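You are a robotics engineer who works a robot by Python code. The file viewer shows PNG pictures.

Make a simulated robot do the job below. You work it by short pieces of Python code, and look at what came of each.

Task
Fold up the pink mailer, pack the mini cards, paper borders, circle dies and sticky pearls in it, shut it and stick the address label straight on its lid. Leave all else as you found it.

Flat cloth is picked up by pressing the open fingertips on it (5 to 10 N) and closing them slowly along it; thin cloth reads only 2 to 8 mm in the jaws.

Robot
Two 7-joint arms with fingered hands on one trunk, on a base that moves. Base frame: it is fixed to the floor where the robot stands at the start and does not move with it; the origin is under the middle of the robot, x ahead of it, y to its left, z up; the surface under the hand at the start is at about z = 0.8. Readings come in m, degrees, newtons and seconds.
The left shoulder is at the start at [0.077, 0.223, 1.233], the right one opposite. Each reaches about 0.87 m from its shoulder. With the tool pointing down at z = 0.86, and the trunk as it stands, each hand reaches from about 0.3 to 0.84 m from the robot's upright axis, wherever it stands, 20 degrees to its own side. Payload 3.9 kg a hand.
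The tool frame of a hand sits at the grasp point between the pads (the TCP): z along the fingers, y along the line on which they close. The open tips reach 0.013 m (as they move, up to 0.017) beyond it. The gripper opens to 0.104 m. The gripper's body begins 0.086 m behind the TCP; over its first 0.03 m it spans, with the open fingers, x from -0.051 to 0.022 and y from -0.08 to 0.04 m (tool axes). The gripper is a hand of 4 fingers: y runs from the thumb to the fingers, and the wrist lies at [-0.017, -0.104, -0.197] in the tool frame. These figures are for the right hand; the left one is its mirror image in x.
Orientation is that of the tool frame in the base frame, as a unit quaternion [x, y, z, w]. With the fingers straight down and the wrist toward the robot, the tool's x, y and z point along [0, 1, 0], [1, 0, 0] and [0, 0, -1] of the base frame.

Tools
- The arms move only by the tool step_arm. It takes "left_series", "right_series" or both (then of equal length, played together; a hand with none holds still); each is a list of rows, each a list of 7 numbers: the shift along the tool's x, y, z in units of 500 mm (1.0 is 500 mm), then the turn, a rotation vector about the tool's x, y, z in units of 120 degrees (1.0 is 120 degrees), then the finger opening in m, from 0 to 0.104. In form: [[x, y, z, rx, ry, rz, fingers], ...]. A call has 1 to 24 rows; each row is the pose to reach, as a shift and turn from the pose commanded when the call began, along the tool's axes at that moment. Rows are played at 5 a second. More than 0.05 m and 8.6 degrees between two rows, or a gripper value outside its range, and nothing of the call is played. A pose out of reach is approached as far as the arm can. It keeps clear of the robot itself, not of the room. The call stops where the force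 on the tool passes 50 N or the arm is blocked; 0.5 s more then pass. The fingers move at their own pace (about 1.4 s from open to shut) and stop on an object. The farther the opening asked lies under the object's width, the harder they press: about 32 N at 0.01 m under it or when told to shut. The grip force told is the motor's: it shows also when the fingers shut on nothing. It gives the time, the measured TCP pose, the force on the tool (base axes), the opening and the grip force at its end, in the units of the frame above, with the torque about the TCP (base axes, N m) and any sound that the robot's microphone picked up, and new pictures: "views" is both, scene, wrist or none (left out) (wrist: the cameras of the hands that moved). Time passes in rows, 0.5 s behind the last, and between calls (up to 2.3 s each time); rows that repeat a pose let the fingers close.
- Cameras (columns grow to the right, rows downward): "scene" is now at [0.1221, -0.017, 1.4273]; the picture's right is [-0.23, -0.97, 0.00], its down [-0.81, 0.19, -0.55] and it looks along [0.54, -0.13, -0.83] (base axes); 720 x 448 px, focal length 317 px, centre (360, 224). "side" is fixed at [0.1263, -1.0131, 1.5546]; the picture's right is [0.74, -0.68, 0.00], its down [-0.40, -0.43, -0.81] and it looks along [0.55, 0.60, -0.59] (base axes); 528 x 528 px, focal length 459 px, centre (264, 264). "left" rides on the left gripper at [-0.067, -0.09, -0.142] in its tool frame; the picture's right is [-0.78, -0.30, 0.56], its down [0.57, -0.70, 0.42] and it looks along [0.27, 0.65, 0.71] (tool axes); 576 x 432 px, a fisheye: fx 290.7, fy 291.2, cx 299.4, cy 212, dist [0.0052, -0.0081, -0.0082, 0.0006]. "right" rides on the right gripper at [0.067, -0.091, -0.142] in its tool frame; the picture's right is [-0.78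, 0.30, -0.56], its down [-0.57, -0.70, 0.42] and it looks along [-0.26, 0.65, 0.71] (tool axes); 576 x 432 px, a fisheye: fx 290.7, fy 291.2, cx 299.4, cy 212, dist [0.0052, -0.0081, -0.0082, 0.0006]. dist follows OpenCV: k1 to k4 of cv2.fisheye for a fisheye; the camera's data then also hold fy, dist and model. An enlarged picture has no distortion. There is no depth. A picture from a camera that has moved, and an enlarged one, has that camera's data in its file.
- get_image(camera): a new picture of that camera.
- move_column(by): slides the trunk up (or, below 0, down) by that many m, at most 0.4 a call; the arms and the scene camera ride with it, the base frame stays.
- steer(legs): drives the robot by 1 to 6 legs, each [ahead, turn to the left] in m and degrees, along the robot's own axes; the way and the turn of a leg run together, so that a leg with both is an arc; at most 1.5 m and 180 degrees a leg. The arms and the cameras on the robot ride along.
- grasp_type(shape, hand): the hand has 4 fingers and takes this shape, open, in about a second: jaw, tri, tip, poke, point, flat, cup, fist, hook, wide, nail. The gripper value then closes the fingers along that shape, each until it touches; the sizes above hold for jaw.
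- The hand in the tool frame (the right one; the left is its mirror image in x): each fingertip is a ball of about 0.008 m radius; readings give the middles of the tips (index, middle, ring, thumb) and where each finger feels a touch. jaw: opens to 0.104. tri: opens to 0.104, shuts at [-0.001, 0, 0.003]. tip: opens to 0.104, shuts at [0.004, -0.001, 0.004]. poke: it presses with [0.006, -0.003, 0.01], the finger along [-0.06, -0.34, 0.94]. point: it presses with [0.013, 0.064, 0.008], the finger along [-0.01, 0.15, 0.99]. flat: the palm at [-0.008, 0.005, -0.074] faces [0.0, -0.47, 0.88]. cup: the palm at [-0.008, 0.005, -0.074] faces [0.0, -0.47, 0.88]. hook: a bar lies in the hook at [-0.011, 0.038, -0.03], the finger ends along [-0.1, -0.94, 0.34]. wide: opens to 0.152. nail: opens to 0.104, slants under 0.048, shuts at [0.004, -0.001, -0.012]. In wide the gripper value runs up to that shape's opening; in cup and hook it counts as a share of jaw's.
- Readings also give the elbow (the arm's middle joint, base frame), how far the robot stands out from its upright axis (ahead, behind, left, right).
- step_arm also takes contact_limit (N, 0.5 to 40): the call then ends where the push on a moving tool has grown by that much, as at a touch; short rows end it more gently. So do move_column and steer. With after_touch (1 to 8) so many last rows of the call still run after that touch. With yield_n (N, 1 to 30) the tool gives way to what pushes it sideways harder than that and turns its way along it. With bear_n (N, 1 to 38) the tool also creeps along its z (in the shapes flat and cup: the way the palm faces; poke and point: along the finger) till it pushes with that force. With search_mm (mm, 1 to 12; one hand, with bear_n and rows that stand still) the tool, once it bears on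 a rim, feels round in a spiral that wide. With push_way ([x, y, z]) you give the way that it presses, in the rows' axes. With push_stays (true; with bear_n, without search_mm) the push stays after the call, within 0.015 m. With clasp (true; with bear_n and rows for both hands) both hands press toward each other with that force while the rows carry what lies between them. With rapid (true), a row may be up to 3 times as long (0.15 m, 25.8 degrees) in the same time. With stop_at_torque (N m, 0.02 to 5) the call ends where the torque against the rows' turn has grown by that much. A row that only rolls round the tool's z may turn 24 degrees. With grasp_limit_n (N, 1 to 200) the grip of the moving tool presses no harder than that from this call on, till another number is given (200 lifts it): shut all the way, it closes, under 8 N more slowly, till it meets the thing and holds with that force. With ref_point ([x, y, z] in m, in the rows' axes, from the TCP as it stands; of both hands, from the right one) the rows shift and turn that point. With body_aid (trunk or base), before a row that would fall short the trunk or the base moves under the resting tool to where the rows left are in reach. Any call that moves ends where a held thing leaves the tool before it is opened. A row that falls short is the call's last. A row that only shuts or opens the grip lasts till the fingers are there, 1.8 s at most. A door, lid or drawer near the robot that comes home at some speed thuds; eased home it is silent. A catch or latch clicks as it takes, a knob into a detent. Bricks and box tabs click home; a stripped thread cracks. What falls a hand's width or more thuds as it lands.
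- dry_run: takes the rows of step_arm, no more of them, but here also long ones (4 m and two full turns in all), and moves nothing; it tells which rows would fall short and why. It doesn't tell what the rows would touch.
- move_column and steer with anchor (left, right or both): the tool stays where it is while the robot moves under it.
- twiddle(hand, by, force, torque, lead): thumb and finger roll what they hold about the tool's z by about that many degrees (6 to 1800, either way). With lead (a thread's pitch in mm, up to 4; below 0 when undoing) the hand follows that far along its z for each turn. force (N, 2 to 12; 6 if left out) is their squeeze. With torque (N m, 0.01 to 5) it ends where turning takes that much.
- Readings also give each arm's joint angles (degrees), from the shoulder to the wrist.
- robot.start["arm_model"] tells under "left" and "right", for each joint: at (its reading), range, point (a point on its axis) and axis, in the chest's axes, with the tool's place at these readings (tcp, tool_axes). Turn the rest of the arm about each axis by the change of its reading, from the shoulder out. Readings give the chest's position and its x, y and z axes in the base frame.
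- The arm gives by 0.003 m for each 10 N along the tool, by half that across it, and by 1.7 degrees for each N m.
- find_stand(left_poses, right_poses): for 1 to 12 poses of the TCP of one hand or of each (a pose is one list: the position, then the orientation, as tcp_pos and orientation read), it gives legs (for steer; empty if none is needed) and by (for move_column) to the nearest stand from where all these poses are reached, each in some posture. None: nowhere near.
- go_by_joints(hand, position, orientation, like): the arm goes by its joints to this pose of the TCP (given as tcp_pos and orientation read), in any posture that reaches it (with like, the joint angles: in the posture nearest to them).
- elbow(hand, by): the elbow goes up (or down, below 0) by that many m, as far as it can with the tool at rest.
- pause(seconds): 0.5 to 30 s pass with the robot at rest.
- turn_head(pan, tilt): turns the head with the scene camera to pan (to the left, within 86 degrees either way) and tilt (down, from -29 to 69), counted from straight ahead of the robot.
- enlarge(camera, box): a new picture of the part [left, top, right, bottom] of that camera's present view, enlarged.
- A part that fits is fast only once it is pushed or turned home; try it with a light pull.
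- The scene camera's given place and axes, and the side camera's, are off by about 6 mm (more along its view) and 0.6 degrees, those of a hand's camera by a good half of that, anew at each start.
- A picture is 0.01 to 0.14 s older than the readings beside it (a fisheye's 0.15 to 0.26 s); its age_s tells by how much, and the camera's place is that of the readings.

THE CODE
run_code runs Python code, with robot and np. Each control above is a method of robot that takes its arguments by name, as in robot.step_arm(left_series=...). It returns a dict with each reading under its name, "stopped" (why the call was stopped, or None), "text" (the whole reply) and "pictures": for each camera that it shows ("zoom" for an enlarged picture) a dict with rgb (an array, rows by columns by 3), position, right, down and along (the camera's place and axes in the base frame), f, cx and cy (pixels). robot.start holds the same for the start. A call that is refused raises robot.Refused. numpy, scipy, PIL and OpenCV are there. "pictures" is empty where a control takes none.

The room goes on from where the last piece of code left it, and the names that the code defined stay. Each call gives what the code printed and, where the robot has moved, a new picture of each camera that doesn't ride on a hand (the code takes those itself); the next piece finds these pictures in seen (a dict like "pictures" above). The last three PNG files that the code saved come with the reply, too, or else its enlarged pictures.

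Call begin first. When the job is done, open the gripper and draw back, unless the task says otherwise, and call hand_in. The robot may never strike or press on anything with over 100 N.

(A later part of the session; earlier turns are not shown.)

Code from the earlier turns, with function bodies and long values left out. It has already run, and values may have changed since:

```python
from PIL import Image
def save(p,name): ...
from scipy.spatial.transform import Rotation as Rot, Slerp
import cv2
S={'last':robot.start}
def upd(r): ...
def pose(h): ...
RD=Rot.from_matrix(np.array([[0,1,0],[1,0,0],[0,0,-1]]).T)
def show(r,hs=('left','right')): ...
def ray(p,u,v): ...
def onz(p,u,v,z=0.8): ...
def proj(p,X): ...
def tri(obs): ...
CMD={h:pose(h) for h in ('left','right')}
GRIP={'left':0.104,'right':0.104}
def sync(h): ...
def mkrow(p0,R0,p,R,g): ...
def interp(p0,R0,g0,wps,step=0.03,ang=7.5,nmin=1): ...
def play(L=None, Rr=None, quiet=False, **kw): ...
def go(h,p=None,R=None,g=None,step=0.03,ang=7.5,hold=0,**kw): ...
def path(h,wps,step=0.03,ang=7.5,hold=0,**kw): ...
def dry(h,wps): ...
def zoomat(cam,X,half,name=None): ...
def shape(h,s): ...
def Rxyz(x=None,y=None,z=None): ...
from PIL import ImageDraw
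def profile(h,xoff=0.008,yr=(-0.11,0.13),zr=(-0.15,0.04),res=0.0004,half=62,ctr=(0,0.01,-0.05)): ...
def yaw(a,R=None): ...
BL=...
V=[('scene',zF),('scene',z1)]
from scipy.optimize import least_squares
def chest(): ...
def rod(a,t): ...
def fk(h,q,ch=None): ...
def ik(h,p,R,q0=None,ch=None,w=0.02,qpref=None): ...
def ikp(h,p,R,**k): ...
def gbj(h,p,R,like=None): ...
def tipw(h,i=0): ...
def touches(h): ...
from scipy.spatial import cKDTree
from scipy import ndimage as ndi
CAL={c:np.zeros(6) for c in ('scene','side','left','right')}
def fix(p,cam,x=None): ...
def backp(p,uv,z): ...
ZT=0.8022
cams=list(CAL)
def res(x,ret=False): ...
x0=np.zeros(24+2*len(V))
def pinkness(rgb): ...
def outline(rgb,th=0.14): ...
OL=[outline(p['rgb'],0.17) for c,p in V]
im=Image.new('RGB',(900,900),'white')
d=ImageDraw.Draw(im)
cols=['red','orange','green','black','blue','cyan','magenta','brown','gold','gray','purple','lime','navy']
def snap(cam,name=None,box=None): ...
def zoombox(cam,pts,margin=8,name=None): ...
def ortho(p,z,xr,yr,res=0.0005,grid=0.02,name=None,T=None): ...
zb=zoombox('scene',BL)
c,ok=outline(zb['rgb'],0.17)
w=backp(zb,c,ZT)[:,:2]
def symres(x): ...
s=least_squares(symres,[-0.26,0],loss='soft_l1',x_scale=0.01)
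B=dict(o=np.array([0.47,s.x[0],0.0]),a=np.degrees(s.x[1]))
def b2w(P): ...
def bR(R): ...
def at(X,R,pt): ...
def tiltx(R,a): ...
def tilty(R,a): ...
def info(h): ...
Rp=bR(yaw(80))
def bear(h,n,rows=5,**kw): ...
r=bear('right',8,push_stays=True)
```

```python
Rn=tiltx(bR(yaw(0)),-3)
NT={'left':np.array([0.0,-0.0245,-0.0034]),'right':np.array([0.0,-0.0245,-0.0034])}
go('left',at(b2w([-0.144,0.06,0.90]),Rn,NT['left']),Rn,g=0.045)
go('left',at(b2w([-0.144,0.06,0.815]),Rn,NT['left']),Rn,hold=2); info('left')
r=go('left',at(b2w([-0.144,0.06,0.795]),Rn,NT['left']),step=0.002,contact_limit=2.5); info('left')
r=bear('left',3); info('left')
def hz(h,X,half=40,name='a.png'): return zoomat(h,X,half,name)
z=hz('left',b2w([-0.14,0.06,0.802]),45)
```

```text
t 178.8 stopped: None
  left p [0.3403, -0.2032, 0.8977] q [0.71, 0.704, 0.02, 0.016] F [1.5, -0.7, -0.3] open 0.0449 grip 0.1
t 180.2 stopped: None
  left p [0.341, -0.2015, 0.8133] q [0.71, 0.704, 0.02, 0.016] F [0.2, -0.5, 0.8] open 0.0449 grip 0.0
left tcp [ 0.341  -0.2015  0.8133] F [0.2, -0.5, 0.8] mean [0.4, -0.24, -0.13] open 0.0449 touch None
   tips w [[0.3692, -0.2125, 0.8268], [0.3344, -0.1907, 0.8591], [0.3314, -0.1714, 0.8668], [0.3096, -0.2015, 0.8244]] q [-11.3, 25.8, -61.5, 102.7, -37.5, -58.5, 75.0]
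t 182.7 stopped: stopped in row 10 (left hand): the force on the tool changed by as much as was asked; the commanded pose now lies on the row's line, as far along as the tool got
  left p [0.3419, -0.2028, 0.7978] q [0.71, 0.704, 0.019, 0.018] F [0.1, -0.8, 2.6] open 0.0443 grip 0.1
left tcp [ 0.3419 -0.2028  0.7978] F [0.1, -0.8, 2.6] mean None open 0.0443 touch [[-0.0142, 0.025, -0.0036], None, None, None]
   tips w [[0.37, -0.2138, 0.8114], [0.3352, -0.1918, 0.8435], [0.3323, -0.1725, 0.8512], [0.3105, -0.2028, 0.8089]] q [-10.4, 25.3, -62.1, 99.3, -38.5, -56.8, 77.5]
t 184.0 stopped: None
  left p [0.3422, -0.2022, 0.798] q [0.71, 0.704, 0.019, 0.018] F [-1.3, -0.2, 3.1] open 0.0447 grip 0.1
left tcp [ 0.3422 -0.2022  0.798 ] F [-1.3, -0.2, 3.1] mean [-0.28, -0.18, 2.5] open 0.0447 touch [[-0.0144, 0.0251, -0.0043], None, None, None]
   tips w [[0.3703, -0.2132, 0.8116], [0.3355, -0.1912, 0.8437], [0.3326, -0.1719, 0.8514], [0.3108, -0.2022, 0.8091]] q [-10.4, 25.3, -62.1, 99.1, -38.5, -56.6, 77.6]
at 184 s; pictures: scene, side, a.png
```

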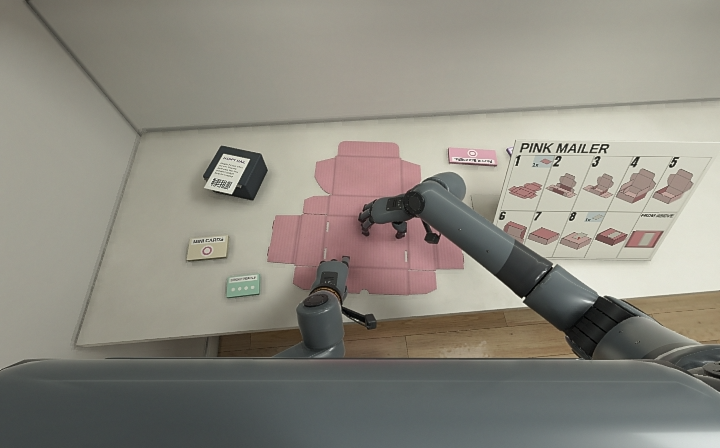

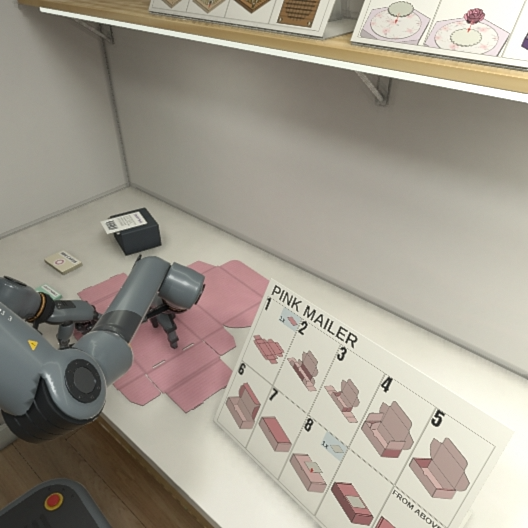

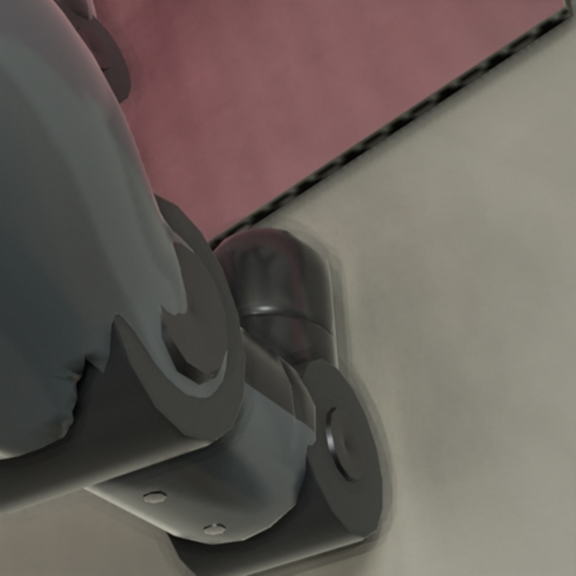

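```python
Rn=tiltx(bR(yaw(0)),-7)
go('left',at(b2w([-0.144,0.06,0.806]),Rn,NT['left']),Rn,hold=1)
r=go('left',at(b2w([-0.144,0.06,0.793]),Rn,NT['left']),step=0.002,contact_limit=2.5); info('left')
r=bear('left',3); info('left')
p,R=pose('left'); print(p+R.apply(NT['left']))
z=hz('left',b2w([-0.14,0.06,0.802]),45)
z=hz('right',b2w([-0.13,0.06,0.812]),45,'b.png')
```

```text
t 184.5 stopped: None
  left p [0.342, -0.2047, 0.8034] q [0.709, 0.703, 0.042, 0.044] F [1.1, 1.0, -0.4] open 0.045 grip 0.2
t 186.0 stopped: stopped in row 5 (left hand): the force on the tool changed by as much as was asked; the commanded pose now lies on the row's line, as far along as the tool got
  left p [0.3415, -0.2054, 0.7986] q [0.709, 0.702, 0.04, 0.044] F [0.6, 0.1, 1.0] open 0.0443 grip 0.1
left tcp [ 0.3415 -0.2054  0.7986] F [0.6, 0.1, 1.0] mean None open 0.0443 touch [None, None, None, [-0.0034, -0.0327, -0.0042]]
   tips w [[0.3692, -0.2156, 0.8129], [0.3318, -0.1941, 0.8437], [0.3284, -0.1747, 0.851], [0.3094, -0.2052, 0.8076]] q [-11.7, 25.7, -62.4, 98.0, -45.2, -54.4, 82.3]
t 187.1 stopped: None
  left p [0.3425, -0.2055, 0.7998] q [0.709, 0.703, 0.039, 0.043] F [0.1, 0.0, 3.9] open 0.0447 grip 0.0
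left tcp [ 0.3425 -0.2055  0.7998] F [0.1, 0.0, 3.9] mean [-0.77, -0.03, 3.3] open 0.0447 touch [None, None, None, [-0.0031, -0.034, -0.005]]
   tips w [[0.3703, -0.2157, 0.814], [0.3329, -0.1942, 0.8449], [0.3295, -0.1748, 0.8523], [0.3103, -0.2048, 0.8091]] q [-11.6, 25.6, -62.3, 98.0, -44.9, -54.4, 82.1]
[ 0.3178 -0.2053  0.8003]
at 187 s; pictures: scene, side, a.png, b.png
```

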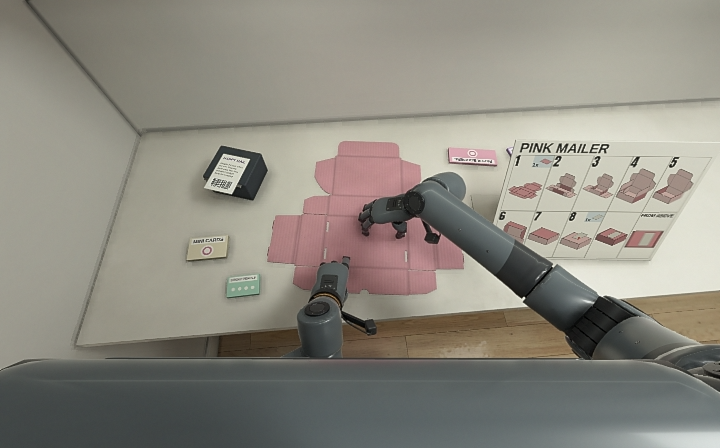

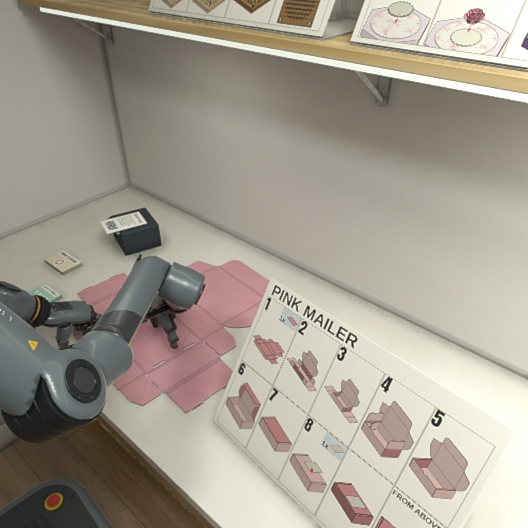

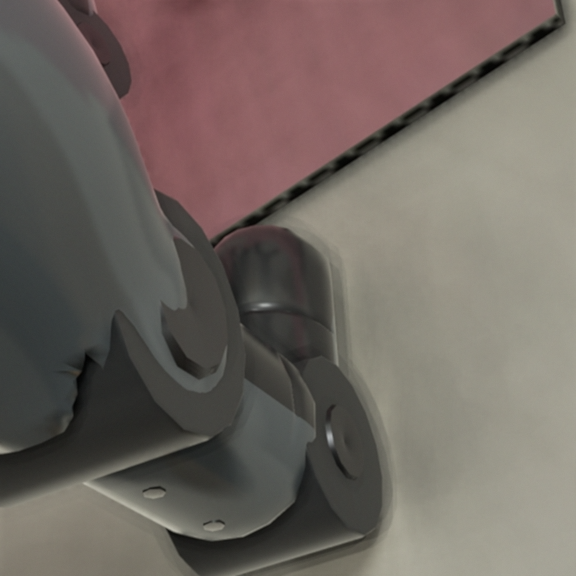

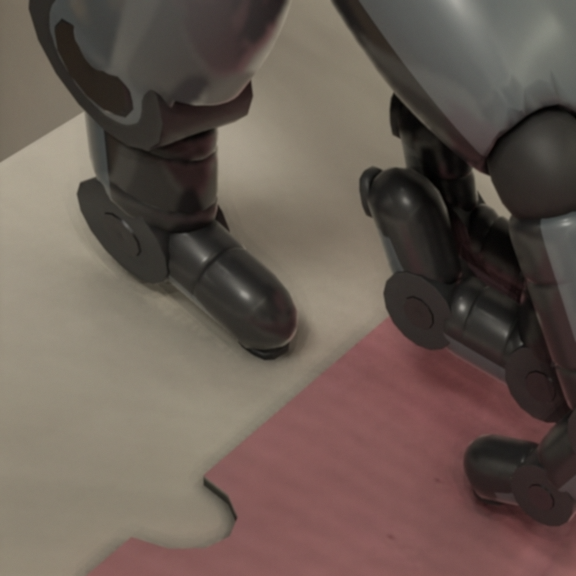

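```python
ims=[]
pl,_=CMD['left']
for i,dx in enumerate([0.005,0.008,0.011,0.014]):
    p,R=CMD['left']; t=np.array([pl[0]+dx,pl[1],p[2]])
    r=go('left',t,Rn,step=0.0015,hold=2,bear_n=2.5,quiet=True); info('left'); print('   R F',r['right_contact_force'])
    ims.append(hz('right',b2w([-0.13,0.06,0.812]),45,None)['rgb'])
    if r['left_contact_force'][0]<-7: break
Image.fromarray(np.hstack(ims)).save('a.png')
```

```text
left tcp [ 0.3449 -0.2056  0.7998] F [-1.8, -0.4, 2.2] mean [-0.85, -0.02, 2.4] open 0.0437 touch [None, None, None, [-0.0026, -0.0335, -0.0056]]
   tips w [[0.3726, -0.2158, 0.8141], [0.3349, -0.1947, 0.8449], [0.3314, -0.1754, 0.8524], [0.313, -0.2063, 0.8089]] q [-11.1, 25.2, -62.2, 97.5, -45.1, -54.6, 81.9]
   R F [0.3, 1.6, 7.2]
left tcp [ 0.3508 -0.2052  0.7995] F [-3.0, -0.3, 1.0] mean [-3.52, 0.26, 2.47] open 0.0447 touch [None, None, None, [0.0009, -0.0298, -0.0046]]
   tips w [[0.3785, -0.2154, 0.8138], [0.3408, -0.1943, 0.8446], [0.3373, -0.175, 0.8521], [0.3191, -0.2053, 0.8086]] q [-10.6, 24.8, -61.9, 97.0, -44.4, -54.5, 81.5]
   R F [0.9, 0.7, 8.6]
left tcp [ 0.3539 -0.2041  0.8   ] F [-3.4, 0.6, 1.9] mean [-3.92, 1.13, 1.43] open 0.0447 touch [None, None, None, [0.0019, -0.0284, -0.0053]]
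   tips w [[0.3817, -0.2141, 0.8143], [0.344, -0.193, 0.8451], [0.3404, -0.1736, 0.8525], [0.3204, -0.204, 0.809]] q [-10.4, 24.6, -61.6, 97.0, -43.9, -54.4, 81.4]
   R F [1.5, 0.8, 8.2]
left tcp [ 0.3567 -0.2067  0.7995] F [-3.8, 0.6, 1.7] mean [-3.61, 0.95, 0.9] open 0.0441 touch [None, None, None, [0.0011, -0.028, -0.0055]]
   tips w [[0.3844, -0.217, 0.8137], [0.347, -0.1955, 0.8446], [0.3437, -0.1761, 0.852], [0.3239, -0.2071, 0.8089]] q [-9.9, 24.5, -61.5, 96.7, -43.2, -54.0, 80.8]
   R F [1.8, -0.4, 6.9]
at 192 s; pictures: scene, side
```

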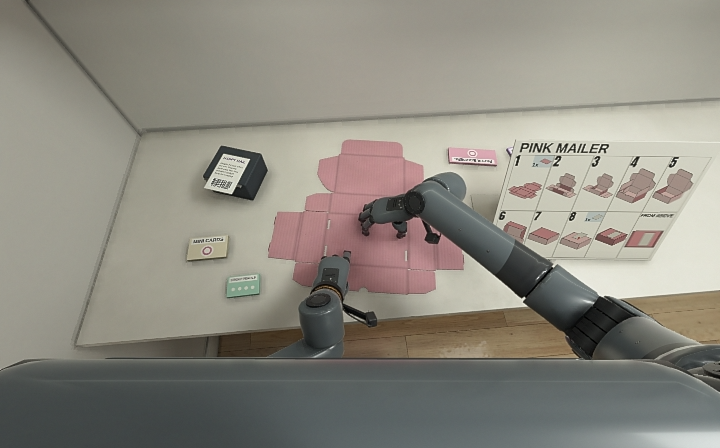

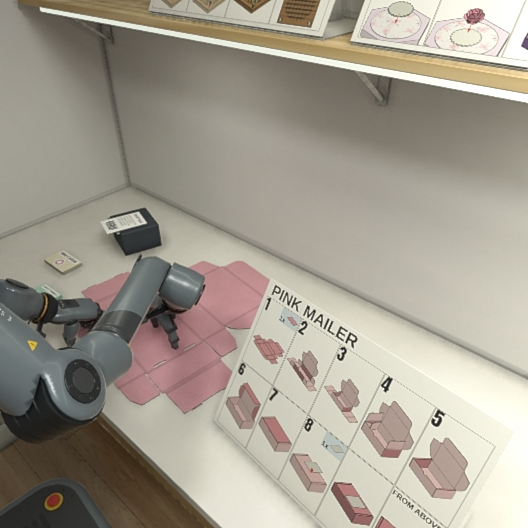

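```python
ims=[hz('right',b2w([-0.13,0.06,0.812]),45,None)['rgb'],hz('left',b2w([-0.13,0.06,0.802]),45,None)['rgb']]
p,R=CMD['left']
r=go('left',p+[0.002,0,0.006],step=0.001,hold=2,quiet=True); info('left')
ims+=[hz('right',b2w([-0.13,0.06,0.812]),45,None)['rgb'],hz('left',b2w([-0.13,0.06,0.802]),45,None)['rgb']]
def grid(ims,name,n=2,scale=1.0):
    H=max(i.shape[0] for i in ims); W=max(i.shape[1] for i in ims); rows=(len(ims)+n-1)//n
    G=np.full((H*rows,W*n,3),255,'uint8')
    for k,i in enumerate(ims): G[(k//n)*H:(k//n)*H+i.shape[0],(k%n)*W:(k%n)*W+i.shape[1]]=i
    im=Image.fromarray(G)
    if scale!=1: im=im.resize((int(im.size[0]*scale),int(im.size[1]*scale)),Image.LANCZOS)
    im.save(name)
grid(ims,'a.png')
```

```text
left tcp [ 0.36   -0.2069  0.8052] F [-2.2, 0.0, 0.1] mean [-2.83, 0.18, -0.23] open 0.0443 touch [None, None, None, [0.0052, -0.0244, -0.0041]]
   tips w [[0.3877, -0.2172, 0.8195], [0.3502, -0.1956, 0.8503], [0.3468, -0.1763, 0.8577], [0.3268, -0.2061, 0.8149]] q [-9.9, 24.5, -61.3, 97.6, -42.8, -54.5, 80.0]
at 194 s; pictures: scene, side, a.png
```

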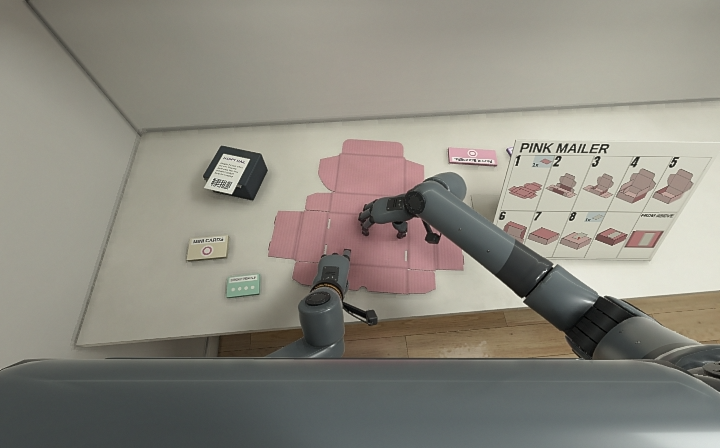

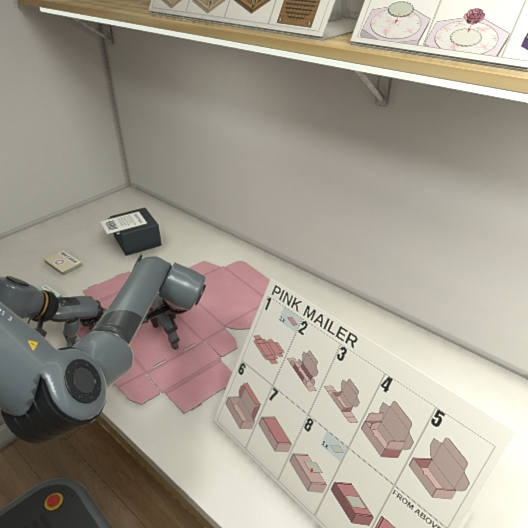

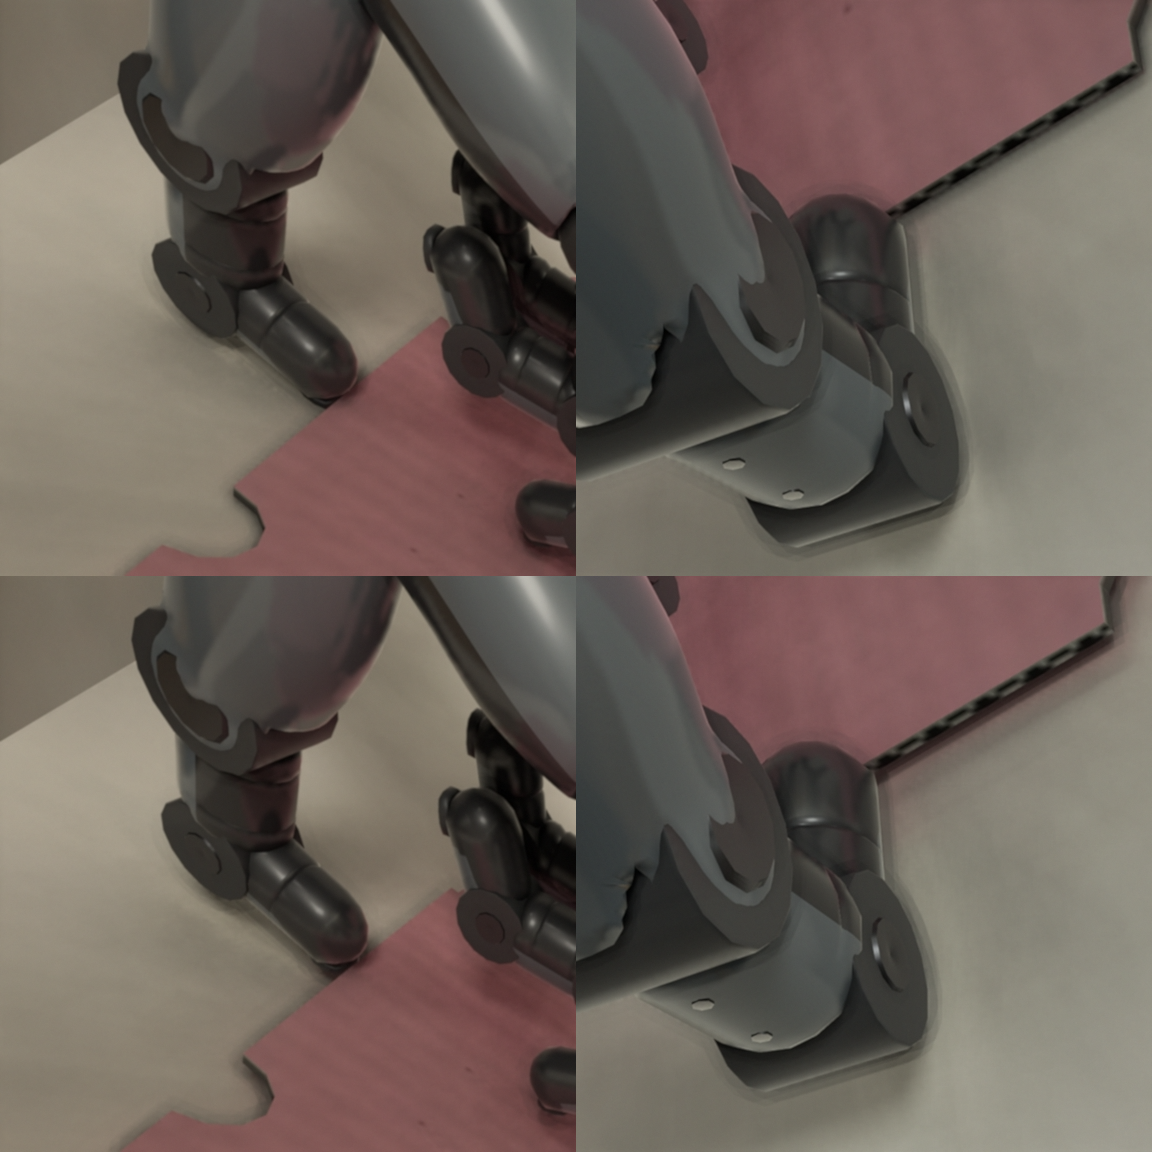

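```python
p,R=CMD['left']; c0=p+R.apply([0.005,-0.0244,-0.004]); print(c0)
hx=c0[0]+np.sqrt(0.065**2-(c0[2]-0.802)**2); a0=np.degrees(np.arcsin((c0[2]-0.802)/0.065))
for lo,hi in [(a0+2,20),(23,38),(41,55)]:
    rows=[(at([hx-0.065*np.cos(np.radians(a)),c0[1],0.802+0.065*np.sin(np.radians(a))],R,[0.005,-0.0244,-0.004]),R,0.045) for a in np.linspace(lo,hi,7)]
    r=play(L=rows+[rows[-1]]*3,quiet=True); info('left'); print(r['right_mean force'])
# wireframe model
def rect(x0,x1,y0,y1): return [(x0,y0),(x1,y0),(x1,y1),(x0,y1)]
def mir(P): return [(x,-y) for x,y in P]
HX,HY=0.0715,0.108
earF=[(-0.074,0.105),(-0.074,0.168),(-0.078,0.172),(-0.119,0.172),(-0.132,0.147),(-0.134,0.105)]
earB=[(-x,y) for x,y in earF]
dust=[(0.139,0.097),(0.141,0.110),(0.152,0.125),(0.173,0.140),(0.197,0.153),(0.249,0.153),(0.269,0.097)]
PAN={'floor':(None,None,None,rect(-HX,HX,-HY,HY)),
 'F':('floor',(-HX,0),(0,1),[(-HX,-0.105),(-HX,0.105),(-0.1365,0.105),(-0.1365,0.011),(-0.129,0.008),(-0.126,0),(-0.129,-0.008),(-0.1365,-0.011),(-0.1365,-0.105)]),
 'K':('floor',(HX,0),(0,-1),rect(HX,0.1365,-0.105,0.105)),
 'lid':('K',(0.1365,0),(0,-1),rect(0.1365,0.2755,-0.097,0.097)),
 'tuck':('lid',(0.2755,0),(0,-1),[(0.2755,-0.092),(0.2755,0.092),(0.314,0.092),(0.328,0.086),(0.334,0.072),(0.334,-0.072),(0.328,-0.086),(0.314,-0.092)])}
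for n,s_,m in (('L',1,lambda P:P),('R',-1,mir)):
    PAN['eF'+n]=('F',(0,s_*0.105),(s_,0),m(earF)); PAN['eK'+n]=('K',(0,s_*0.105),(s_,0),m(earB)); PAN['d'+n]=('lid',(0,s_*0.097),(s_,0),m(dust))
    PAN['S'+n]=('floor',(0,s_*HY),(s_,0),m(rect(-0.073,0.073,HY,0.174))); PAN['r'+n]=('S'+n,(0,s_*0.174),(s_,0),m(rect(-0.069,0.069,0.174,0.180)))
    PAN['I'+n]=('r'+n,(0,s_*0.180),(s_,0),m([(-0.069,0.18),(0.069,0.18),(0.066,0.243),(-0.066,0.243)]))
A={k:0.0 for k in PAN if k!='floor'}
def ptf(k,A_=None,B_=None):
    A_=A_ or A; B_=B_ or B
    par,h,ax,poly=PAN[k]
    if par is None: return rod(np.array([0,0,1.]),np.radians(B_['a'])),np.array([B_['o'][0],B_['o'][1],0.803+B_.get('dz',0)])
    R,t=ptf(par,A_,B_); Ri=rod(np.array([ax[0],ax[1],0.]),np.radians(A_[k])); h=np.array([h[0],h[1],0.])
    return R@Ri,R@(h-Ri@h)+t
def ppt(k,xy,A_=None,B_=None,n=0.0):
    R,t=ptf(k,A_,B_); return R@np.array([xy[0],xy[1],n])+t
def polys(A_=None,B_=None):
    out={}
    for k in PAN:
        R,t=ptf(k,A_,B_); P=np.array(PAN[k][3]); out[k]=np.c_[P,np.zeros(len(P))]@R.T+t
    return out
def projN(p,X):
    X=X-p['position']; c=np.stack([X@p['right'],X@p['down'],X@p['along']],-1); zc=np.maximum(c[...,2],0.01)
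    return np.stack([p['cx']+p['f']*c[...,0]/zc,p['cy']+p['f']*c[...,1]/zc],-1)
def over(p,keys=None,A_=None):
    im=Image.fromarray(p['rgb']); d=ImageDraw.Draw(im)
    for k,P in polys(A_).items():
        if keys and k not in keys: continue
        uv=projN(p,P)-0.5; d.line([tuple(x) for x in uv]+[tuple(uv[0])],fill=(0,255,0),width=1)
    return np.array(im)
def masks(rgb):
    a=rgb.astype(float); pk=(pinkness(rgb)>0.17)&(a.sum(2)>170)&(a[...,2]>a[...,1]*0.9)
    bg=(pinkness(rgb)<0.10)&(a.sum(2)>330)&(a[...,0]>a[...,2]*1.03)
    return pk,bg
def fitm(views,keys,pose_=True,it=3,verbose=True):
    # silhouette fit: pink/table boundary pixels to the nearest model edge
    pts=[]
    for p in views:
        pk,bg=masks(p['rgb']); pk=ndi.binary_opening(pk); e=pk&~ndi.binary_erosion(pk)&ndi.binary_dilation(ndi.binary_opening(bg),iterations=3)
        v,u=np.nonzero(e); uv=np.c_[u,v]+0.5; pts.append(uv[::max(1,len(uv)//400)])
    def unp(x):
        A_=dict(A); B_=dict(B); A_.update({k:x[3+i] for i,k in enumerate(keys)})
        if pose_: B_['o']=B['o']+np.array([x[0],x[1],0])/1000; B_['a']=B['a']+x[2]
        return A_,B_
    def f(x):
        A_,B_=unp(x); PP=polys(A_,B_); a=np.concatenate(list(PP.values())); b=np.concatenate([np.roll(P,-1,0) for P in PP.values()]); out=[]
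        for p,uv in zip(views,pts):
            ua,ub=projN(p,a),projN(p,b); e=ub-ua; t=np.clip(((uv[:,None]-ua)*e).sum(2)/((e*e).sum(1)+1e-9),0,1)
            d=np.linalg.norm(uv[:,None]-ua-t[...,None]*e,axis=2).min(1)
            out.append(d*np.linalg.norm(B['o']+[0,0,0.82]-p['position'])/p['f']*1000)
        return np.r_[np.concatenate(out),(x-x0)*0.02]
    x0=np.r_[0,0,0,[A[k] for k in keys]]; x=x0
    for fs in (6,2,1)[:it]: s=least_squares(f,x+1e-3,loss='cauchy',f_scale=fs,diff_step=None,max_nfev=25); x=s.x
    A_,B_=unp(x); A.update(A_); B.update(B_)
    if verbose: print('fit med %.2f mm'%np.median(s.fun),'o',B['o'][:2],'a %.1f'%B['a'],{k:round(float(A[k]),1) for k in keys})
def allpts(): return np.concatenate(list(polys().values()))
def look(keys=(),cams=('scene','side'),fit=True,pose_=True,name='a.png',margin=12):
    vs=[zoombox(c,allpts(),margin) for c in cams]
    if fit: fitm(vs,list(keys),pose_)
    grid([over(v) for v in vs],name); return vs
A['F']=55
vs=look(['F'])
```

```text
[ 0.3341 -0.2014  0.8066]
left tcp [ 0.3639 -0.208   0.822 ] F [-0.1, -0.8, -1.3] mean [-0.02, 0.19, -0.37] open 0.0443 touch None
   tips w [[0.3916, -0.2183, 0.8363], [0.3542, -0.1967, 0.8671], [0.3508, -0.1773, 0.8745], [0.3307, -0.2071, 0.8317]] q [-10.0, 24.8, -60.9, 101.1, -41.0, -56.6, 77.0]
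[0.9, 0.05, 7.68]
left tcp [ 0.3725 -0.2055  0.8402] F [-0.8, 0.4, -0.6] mean [0.11, 0.26, -0.02] open 0.0443 touch None
   tips w [[0.4002, -0.2158, 0.8545], [0.3628, -0.1942, 0.8853], [0.3594, -0.1748, 0.8927], [0.3393, -0.2046, 0.8499]] q [-9.4, 24.9, -60.0, 104.2, -38.5, -58.6, 73.8]
[0.74, 0.22, 7.38]
left tcp [ 0.3881 -0.2066  0.8534] F [0.1, 0.0, -0.3] mean [0.2, 0.32, -0.22] open 0.0443 touch None
   tips w [[0.4158, -0.2169, 0.8677], [0.3784, -0.1953, 0.8985], [0.375, -0.1759, 0.9059], [0.3549, -0.2057, 0.8631]] q [-8.0, 24.3, -58.9, 105.7, -35.9, -60.2, 71.0]
[0.81, 0.36, 7.67]
fit med 2.04 mm o [ 0.4657 -0.2663] a -2.5 {'F': 2.7}
at 201 s; pictures: scene, side, a.png
```

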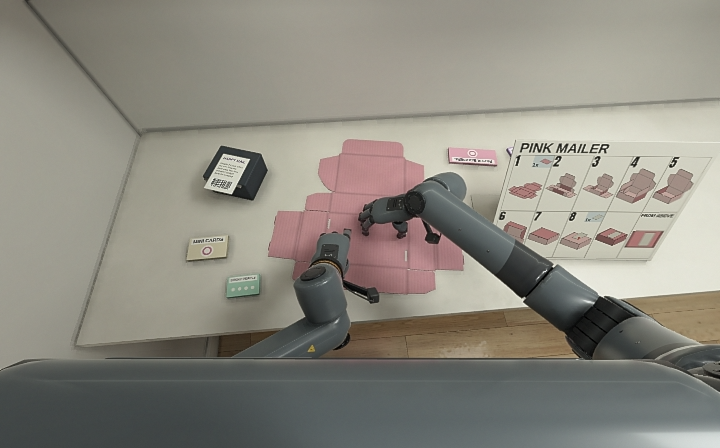

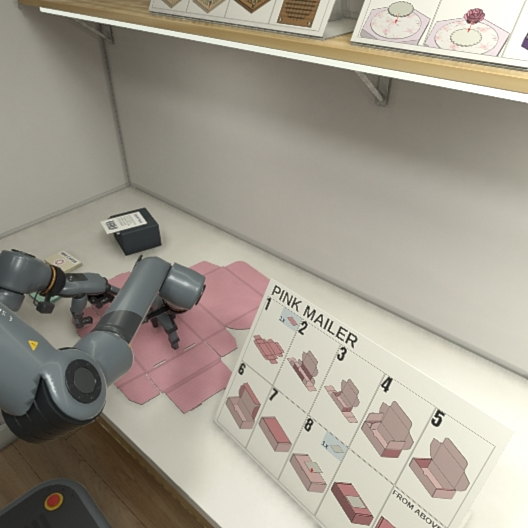

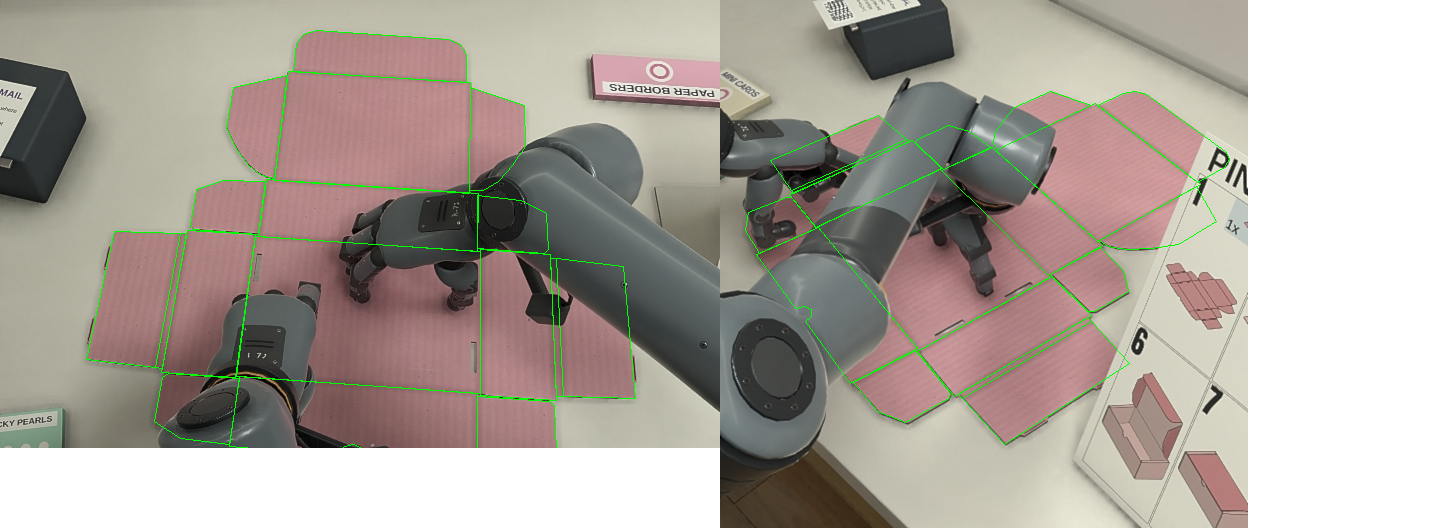

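```python
A['F']=0
r=bear('right',18,rows=8,push_stays=True); info('right')
Rn=tiltx(bR(yaw(0)),-5)
NTl=np.array([0.002,-0.0245,-0.004])
go('left',at(b2w([-0.146,0.06,0.85]),Rn,NTl),Rn,quiet=True)
go('left',at(b2w([-0.143,0.06,0.808]),Rn,NTl),Rn,hold=1,quiet=True)
r=go('left',at(b2w([-0.143,0.06,0.793]),Rn,NTl),step=0.002,contact_limit=2.5,quiet=True); info('left')
r=bear('left',1.5,quiet=True); info('left')
p,R=CMD['left']
fw=b2w([1,0,0])-b2w([0,0,0])
r=go('left',p+fw*0.012,step=0.001,contact_limit=4); info('left')
grid([hz('right',b2w([-0.13,0.06,0.812]),45,None)['rgb'],hz('left',b2w([-0.13,0.06,0.802]),45,None)['rgb']],'a.png')
```

```text
t 202.4 stopped: None
  right p [0.4823, -0.3062, 0.8149] q [0.089, 0.996, 0.002, 0.003] F [-1.2, -0.5, 17.2] open 0.0688 grip 0.9
right tcp [ 0.4823 -0.3062  0.8149] F [-1.2, -0.5, 17.2] mean [-0.92, -0.81, 16.67] open 0.0688 touch [[0.0149, 0.0447, 0.0118], [-0.0082, 0.042, 0.0128], None, [0.0039, -0.0492, 0.0117]]
   tips w [[0.4797, -0.2628, 0.8107], [0.4997, -0.2666, 0.8119], [0.5226, -0.2698, 0.8156], [0.4744, -0.349, 0.8114]] q [16.6, 29.3, -43.0, 89.3, 59.6, -53.8, -47.5]
left tcp [ 0.3524 -0.2032  0.798 ] F [1.3, -0.8, 1.3] mean None open 0.0444 touch [None, None, None, [-0.0031, -0.0331, -0.0055]]
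   tips w [[0.3802, -0.2143, 0.8114], [0.3442, -0.192, 0.8434], [0.3415, -0.1726, 0.851], [0.3195, -0.2016, 0.8086]] q [-10.5, 24.9, -60.9, 97.9, -40.8, -53.4, 77.3]
left tcp [ 0.352  -0.2024  0.7978] F [1.1, 0.0, 1.9] mean [0.52, -0.29, 1.65] open 0.0449 touch [None, None, None, [-0.0026, -0.0336, -0.0048]]
   tips w [[0.3798, -0.2135, 0.8111], [0.3439, -0.1912, 0.8433], [0.3413, -0.1718, 0.8508], [0.32, -0.2024, 0.8073]] q [-10.6, 25.0, -60.8, 98.0, -40.7, -53.4, 77.3]
t 210.2 stopped: stopped in row 11 (left hand): the force on the tool changed by as much as was asked; the commanded pose now lies on the row's line, as far along as the tool got
  left p [0.3577, -0.2026, 0.7987] q [0.72, 0.693, 0.033, 0.032] F [-0.6, 0.4, 0.6] open 0.0442 grip 0.2
left tcp [ 0.3577 -0.2026  0.7987] F [-0.6, 0.4, 0.6] mean None open 0.0442 touch [None, None, None, [0.0015, -0.029, -0.0051]]
   tips w [[0.3855, -0.2137, 0.8121], [0.3495, -0.1914, 0.8441], [0.3468, -0.172, 0.8517], [0.3259, -0.2011, 0.8088]] q [-9.8, 24.5, -60.4, 97.4, -39.9, -53.3, 76.7]
at 210 s; pictures: scene, side, a.png
```

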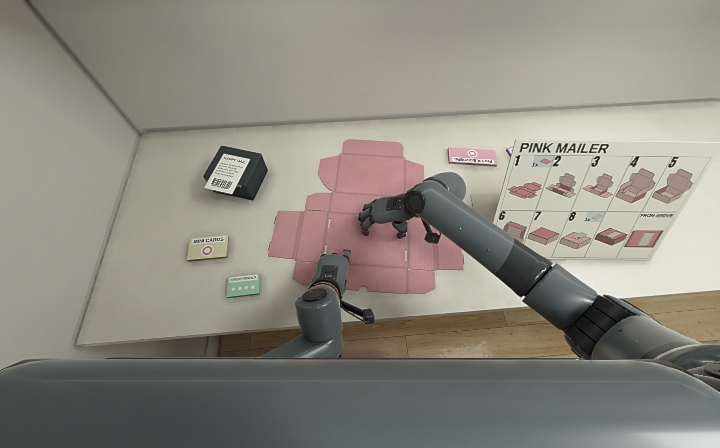

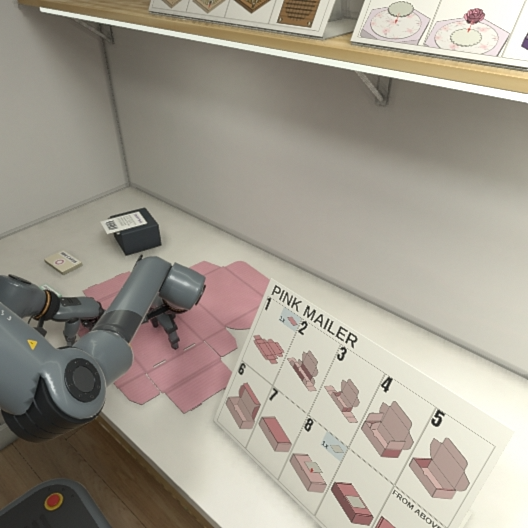

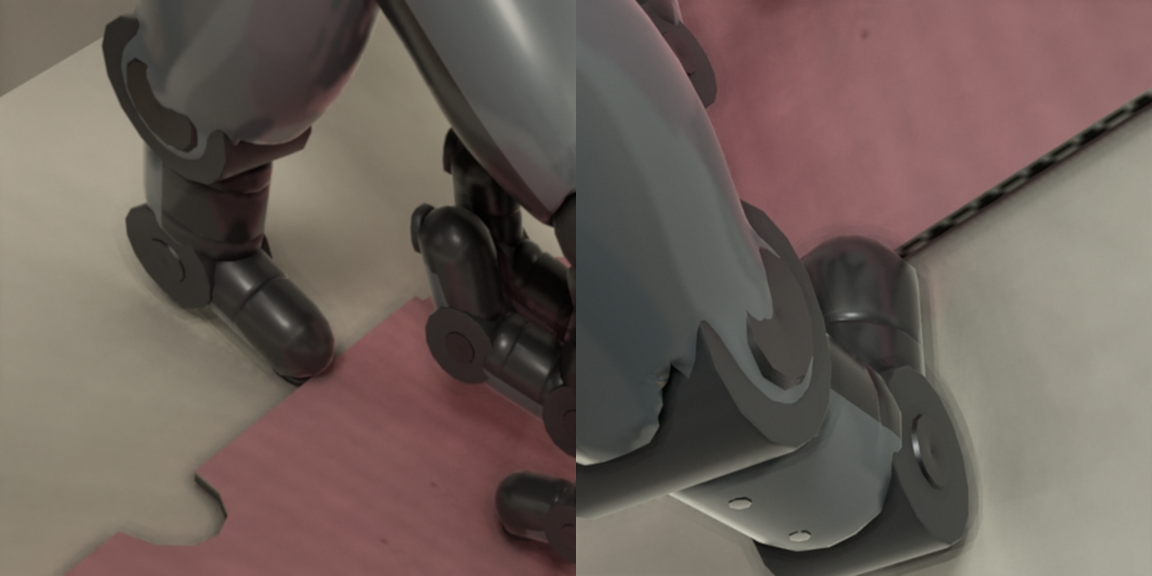

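```python
p,R=CMD['left']; pw=[float(x) for x in R.inv().apply(fw)]
r=bear('left',4,rows=6,push_way=pw,quiet=True); info('left')
p,R=CMD['left']
def arcrows(p,R,g,fw,rad,angs,a0=0.0):
    return [(p+fw*rad*(np.cos(np.radians(a0))-np.cos(np.radians(a)))+np.array([0,0,rad*(np.sin(np.radians(a))-np.sin(np.radians(a0)))]),R,g) for a in angs]
r=play(L=arcrows(p,R,0.045,fw,0.065,np.linspace(1.5,30,18)),bear_n=4,push_way=pw); info('left')
grid([hz('right',b2w([-0.11,0.06,0.83]),60,None)['rgb'],hz('left',b2w([-0.12,0.06,0.83]),60,None)['rgb']],'a.png')
```

```text
left tcp [ 0.3582 -0.2026  0.7987] F [-3.3, 0.1, 2.2] mean [-3.0, 1.08, 0.53] open 0.0447 touch [None, None, None, [0.0017, -0.0283, -0.0047]]
   tips w [[0.386, -0.2137, 0.812], [0.3501, -0.1914, 0.8442], [0.3475, -0.172, 0.8517], [0.3254, -0.2022, 0.8083]] q [-9.7, 24.4, -60.4, 97.3, -39.7, -53.3, 76.5]
t 215.7 stopped: None
  left p [0.3841, -0.2046, 0.831] q [0.72, 0.693, 0.033, 0.032] F [-0.5, 0.1, 0.7] open 0.0444 grip 0.0
left tcp [ 0.3841 -0.2046  0.831 ] F [-0.5, 0.1, 0.7] mean None open 0.0444 touch None
   tips w [[0.4119, -0.2157, 0.8444], [0.3759, -0.1934, 0.8764], [0.3732, -0.174, 0.884], [0.3516, -0.2043, 0.8411]] q [-7.7, 24.0, -58.6, 102.2, -34.4, -57.3, 70.4]
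at 216 s; pictures: scene, side, a.png
```

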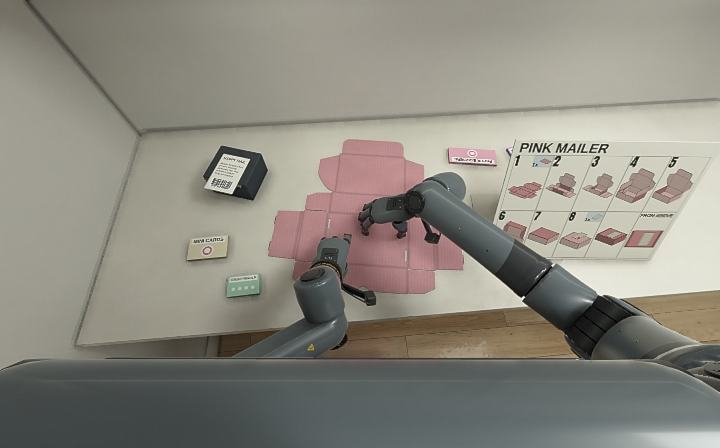

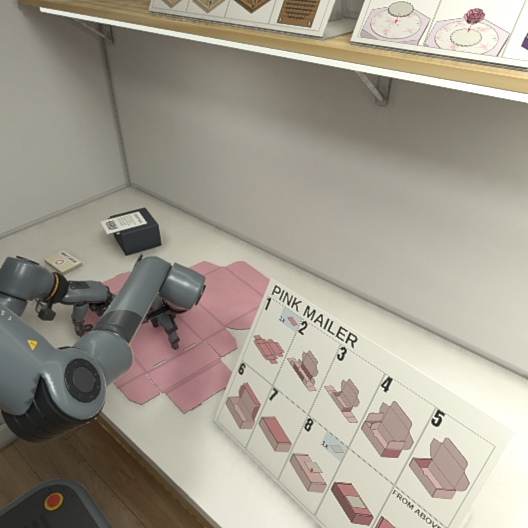

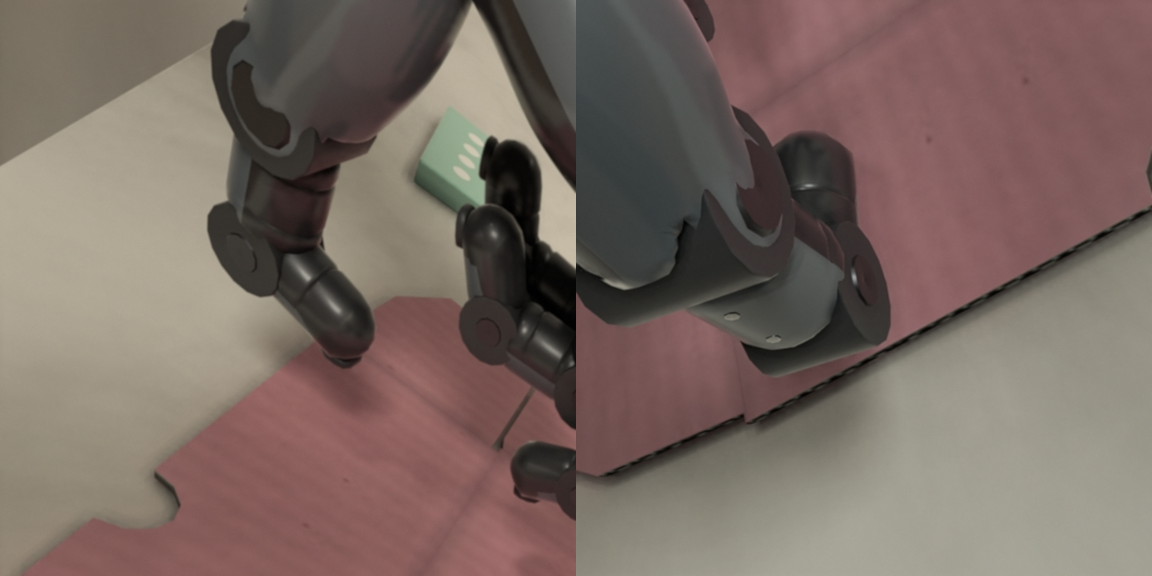

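```python
def mf(h): 
    L=S['last']; return np.array(L.get(h+'_mean force') or L[h+'_contact_force'])
def nail_to_edge(h,Rn,NT_,X,fw,gap=0.007):
    # X: edge point (world, on table), fw: horizontal push direction
    X=np.array([X[0],X[1],0.])-fw*gap
    go(h,at(X+[0,0,0.85],Rn,NT_),Rn,quiet=True)
    go(h,at(X+[0,0,0.809],Rn,NT_),Rn,hold=1,quiet=True)
    r=go(h,at(X+[0,0,0.793],Rn,NT_),step=0.002,contact_limit=2.5,quiet=True)
    r=bear(h,2,quiet=True); info(h)
    p,R=CMD[h]
    r=go(h,p+fw*(gap+0.006),step=0.001,contact_limit=5,quiet=True); print(r['stopped'],(CMD[h][0]-p)@fw); info(h)
nail_to_edge('left',Rn,NTl,b2w([-0.1365,0.06,0]),fw)
r=bear('left',7,rows=6,push_way=pw,quiet=True); info('left')
ims=[hz('left',b2w([-0.13,0.06,0.802]),45,None)['rgb']]
angs=[0,4,8,13,19,26,33]
for a0,a1 in zip(angs[:-1],angs[1:]):
    p,R=CMD['left']
    rows=arcrows(p,R,0.045,fw,0.065,np.linspace(a0,a1,3)[1:],a0)
    r=play(L=rows+[rows[-1]]*2,bear_n=7,push_way=pw,quiet=True); print(a1,r['left_tcp_pos'],mf('left'),r.get('left_touch'),mf('right'))
    ims.append(hz('left',pose('left')[0]+R.apply(NTl),45,None)['rgb'])
    if not r.get('left_touch'): break
grid(ims,'a.png',3,0.7)
```

```text
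left tcp [ 0.3487 -0.2025  0.7984] F [-0.8, 0.2, 2.6] mean [-0.45, 0.49, 2.14] open 0.0444 touch [None, None, None, [-0.0022, -0.0332, -0.0049]]
   tips w [[0.3765, -0.2138, 0.8116], [0.3409, -0.1912, 0.8439], [0.3384, -0.1718, 0.8515], [0.3163, -0.202, 0.8087]] q [-11.2, 24.9, -60.4, 98.2, -40.3, -52.9, 76.1]
stopped in row 13 (left hand): the force on the tool changed by as much as was asked; the commanded pose now lies on the row's line, as far along as the tool got 0.009621617944053269
left tcp [ 0.3583 -0.2032  0.7986] F [-1.2, -0.6, 1.4] mean None open 0.0442 touch [None, None, None, [0.0014, -0.0276, -0.0055]]
   tips w [[0.3861, -0.2145, 0.8118], [0.3505, -0.1919, 0.8441], [0.348, -0.1725, 0.8517], [0.3263, -0.2023, 0.8092]] q [-10.1, 24.1, -59.8, 97.4, -39.2, -52.8, 75.3]
left tcp [ 0.3604 -0.2037  0.7989] F [-5.9, 0.9, 1.7] mean [-4.75, -0.56, 2.62] open 0.0451 touch [None, None, None, [0.0023, -0.027, -0.0052]]
   tips w [[0.3883, -0.215, 0.812], [0.3527, -0.1924, 0.8444], [0.3503, -0.173, 0.852], [0.3271, -0.2018, 0.8096]] q [-9.9, 24.0, -59.7, 97.3, -38.7, -52.9, 74.9]
4 [0.3598, -0.2023, 0.8016] [-6.13  1.   -0.25] [None, None, None, [0.0052, -0.0249, -0.0051]] [ 1.95 -0.06 17.62]
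8 [0.3639, -0.2034, 0.8072] [-1.45  0.51 -0.14] None [ 1.49 -0.06 18.24]
at 227 s; pictures: scene, side, a.png
```

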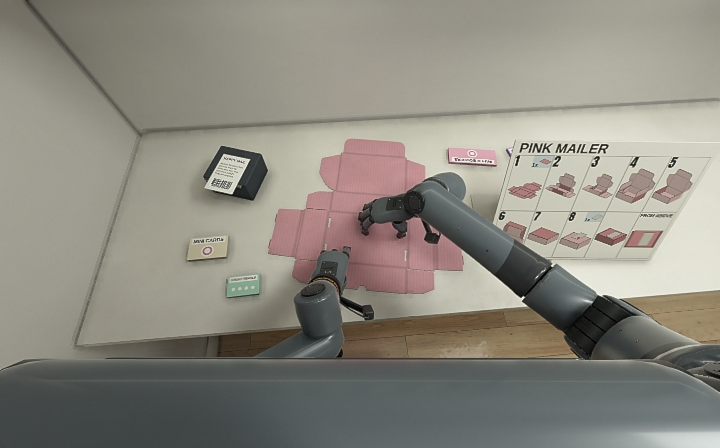

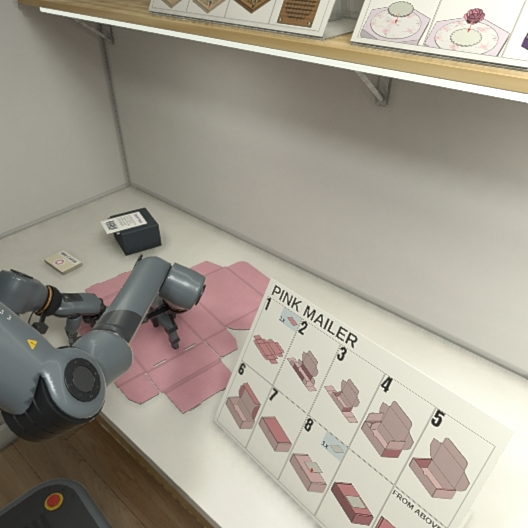

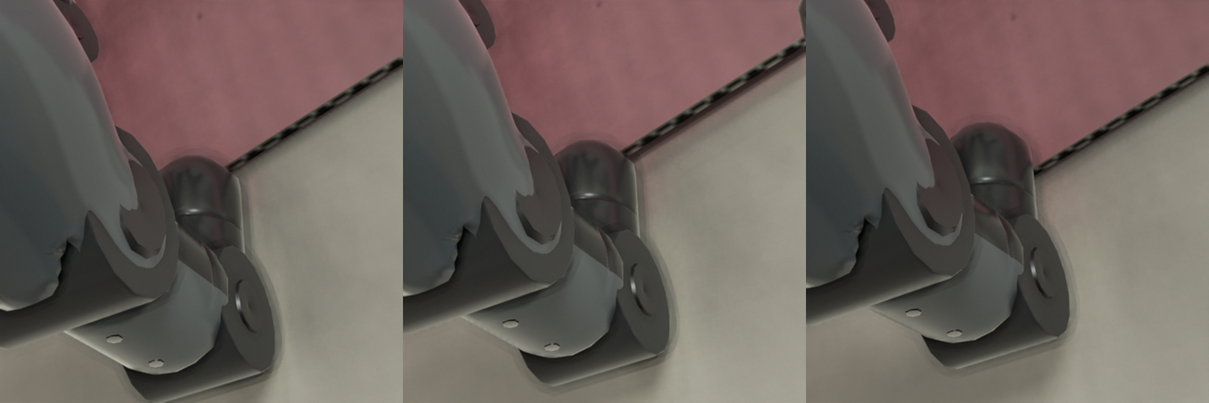

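```python
go('left',at(b2w([-0.14,0.06,0.90]),bR(RD),NTl),bR(RD),quiet=True)
ims=[]
for g in [0.03,0.045,0.052,0.056,0.06,0.066]:
    r=go('left',g=g,hold=2,quiet=True); print(g,r['left_opening'],r['left_fingertips'][0],r['left_fingertips'][3])
    ims.append(hz('right',tipw('left',3),24,None)['rgb'])
grid([(255*(i/255.)**0.6).astype('uint8') for i in ims],'a.png',3,0.8)
print(snap('right')['position'],tipw('left',3))
```

```text
0.03 0.0298 [-0.0085, 0.0223, -0.0113] [0.0001, -0.0244, -0.0132]
0.045 0.0454 [-0.0102, 0.0303, -0.0109] [-0.0002, -0.0306, -0.0131]
0.052 0.0521 [-0.0105, 0.032, -0.0095] [-0.0003, -0.035, -0.0109]
0.056 0.0559 [-0.0112, 0.0349, -0.0062] [0.0006, -0.0368, -0.0081]
0.06 0.0602 [-0.0103, 0.0366, -0.0033] [0.0004, -0.0391, -0.0045]
0.066 0.0661 [-0.0108, 0.0401, 0.001] [0.0004, -0.0415, -0.0012]
[ 0.3965 -0.3832  0.9561] [ 0.3121 -0.2004  0.8953]
at 235 s; pictures: scene, side, a.png
```

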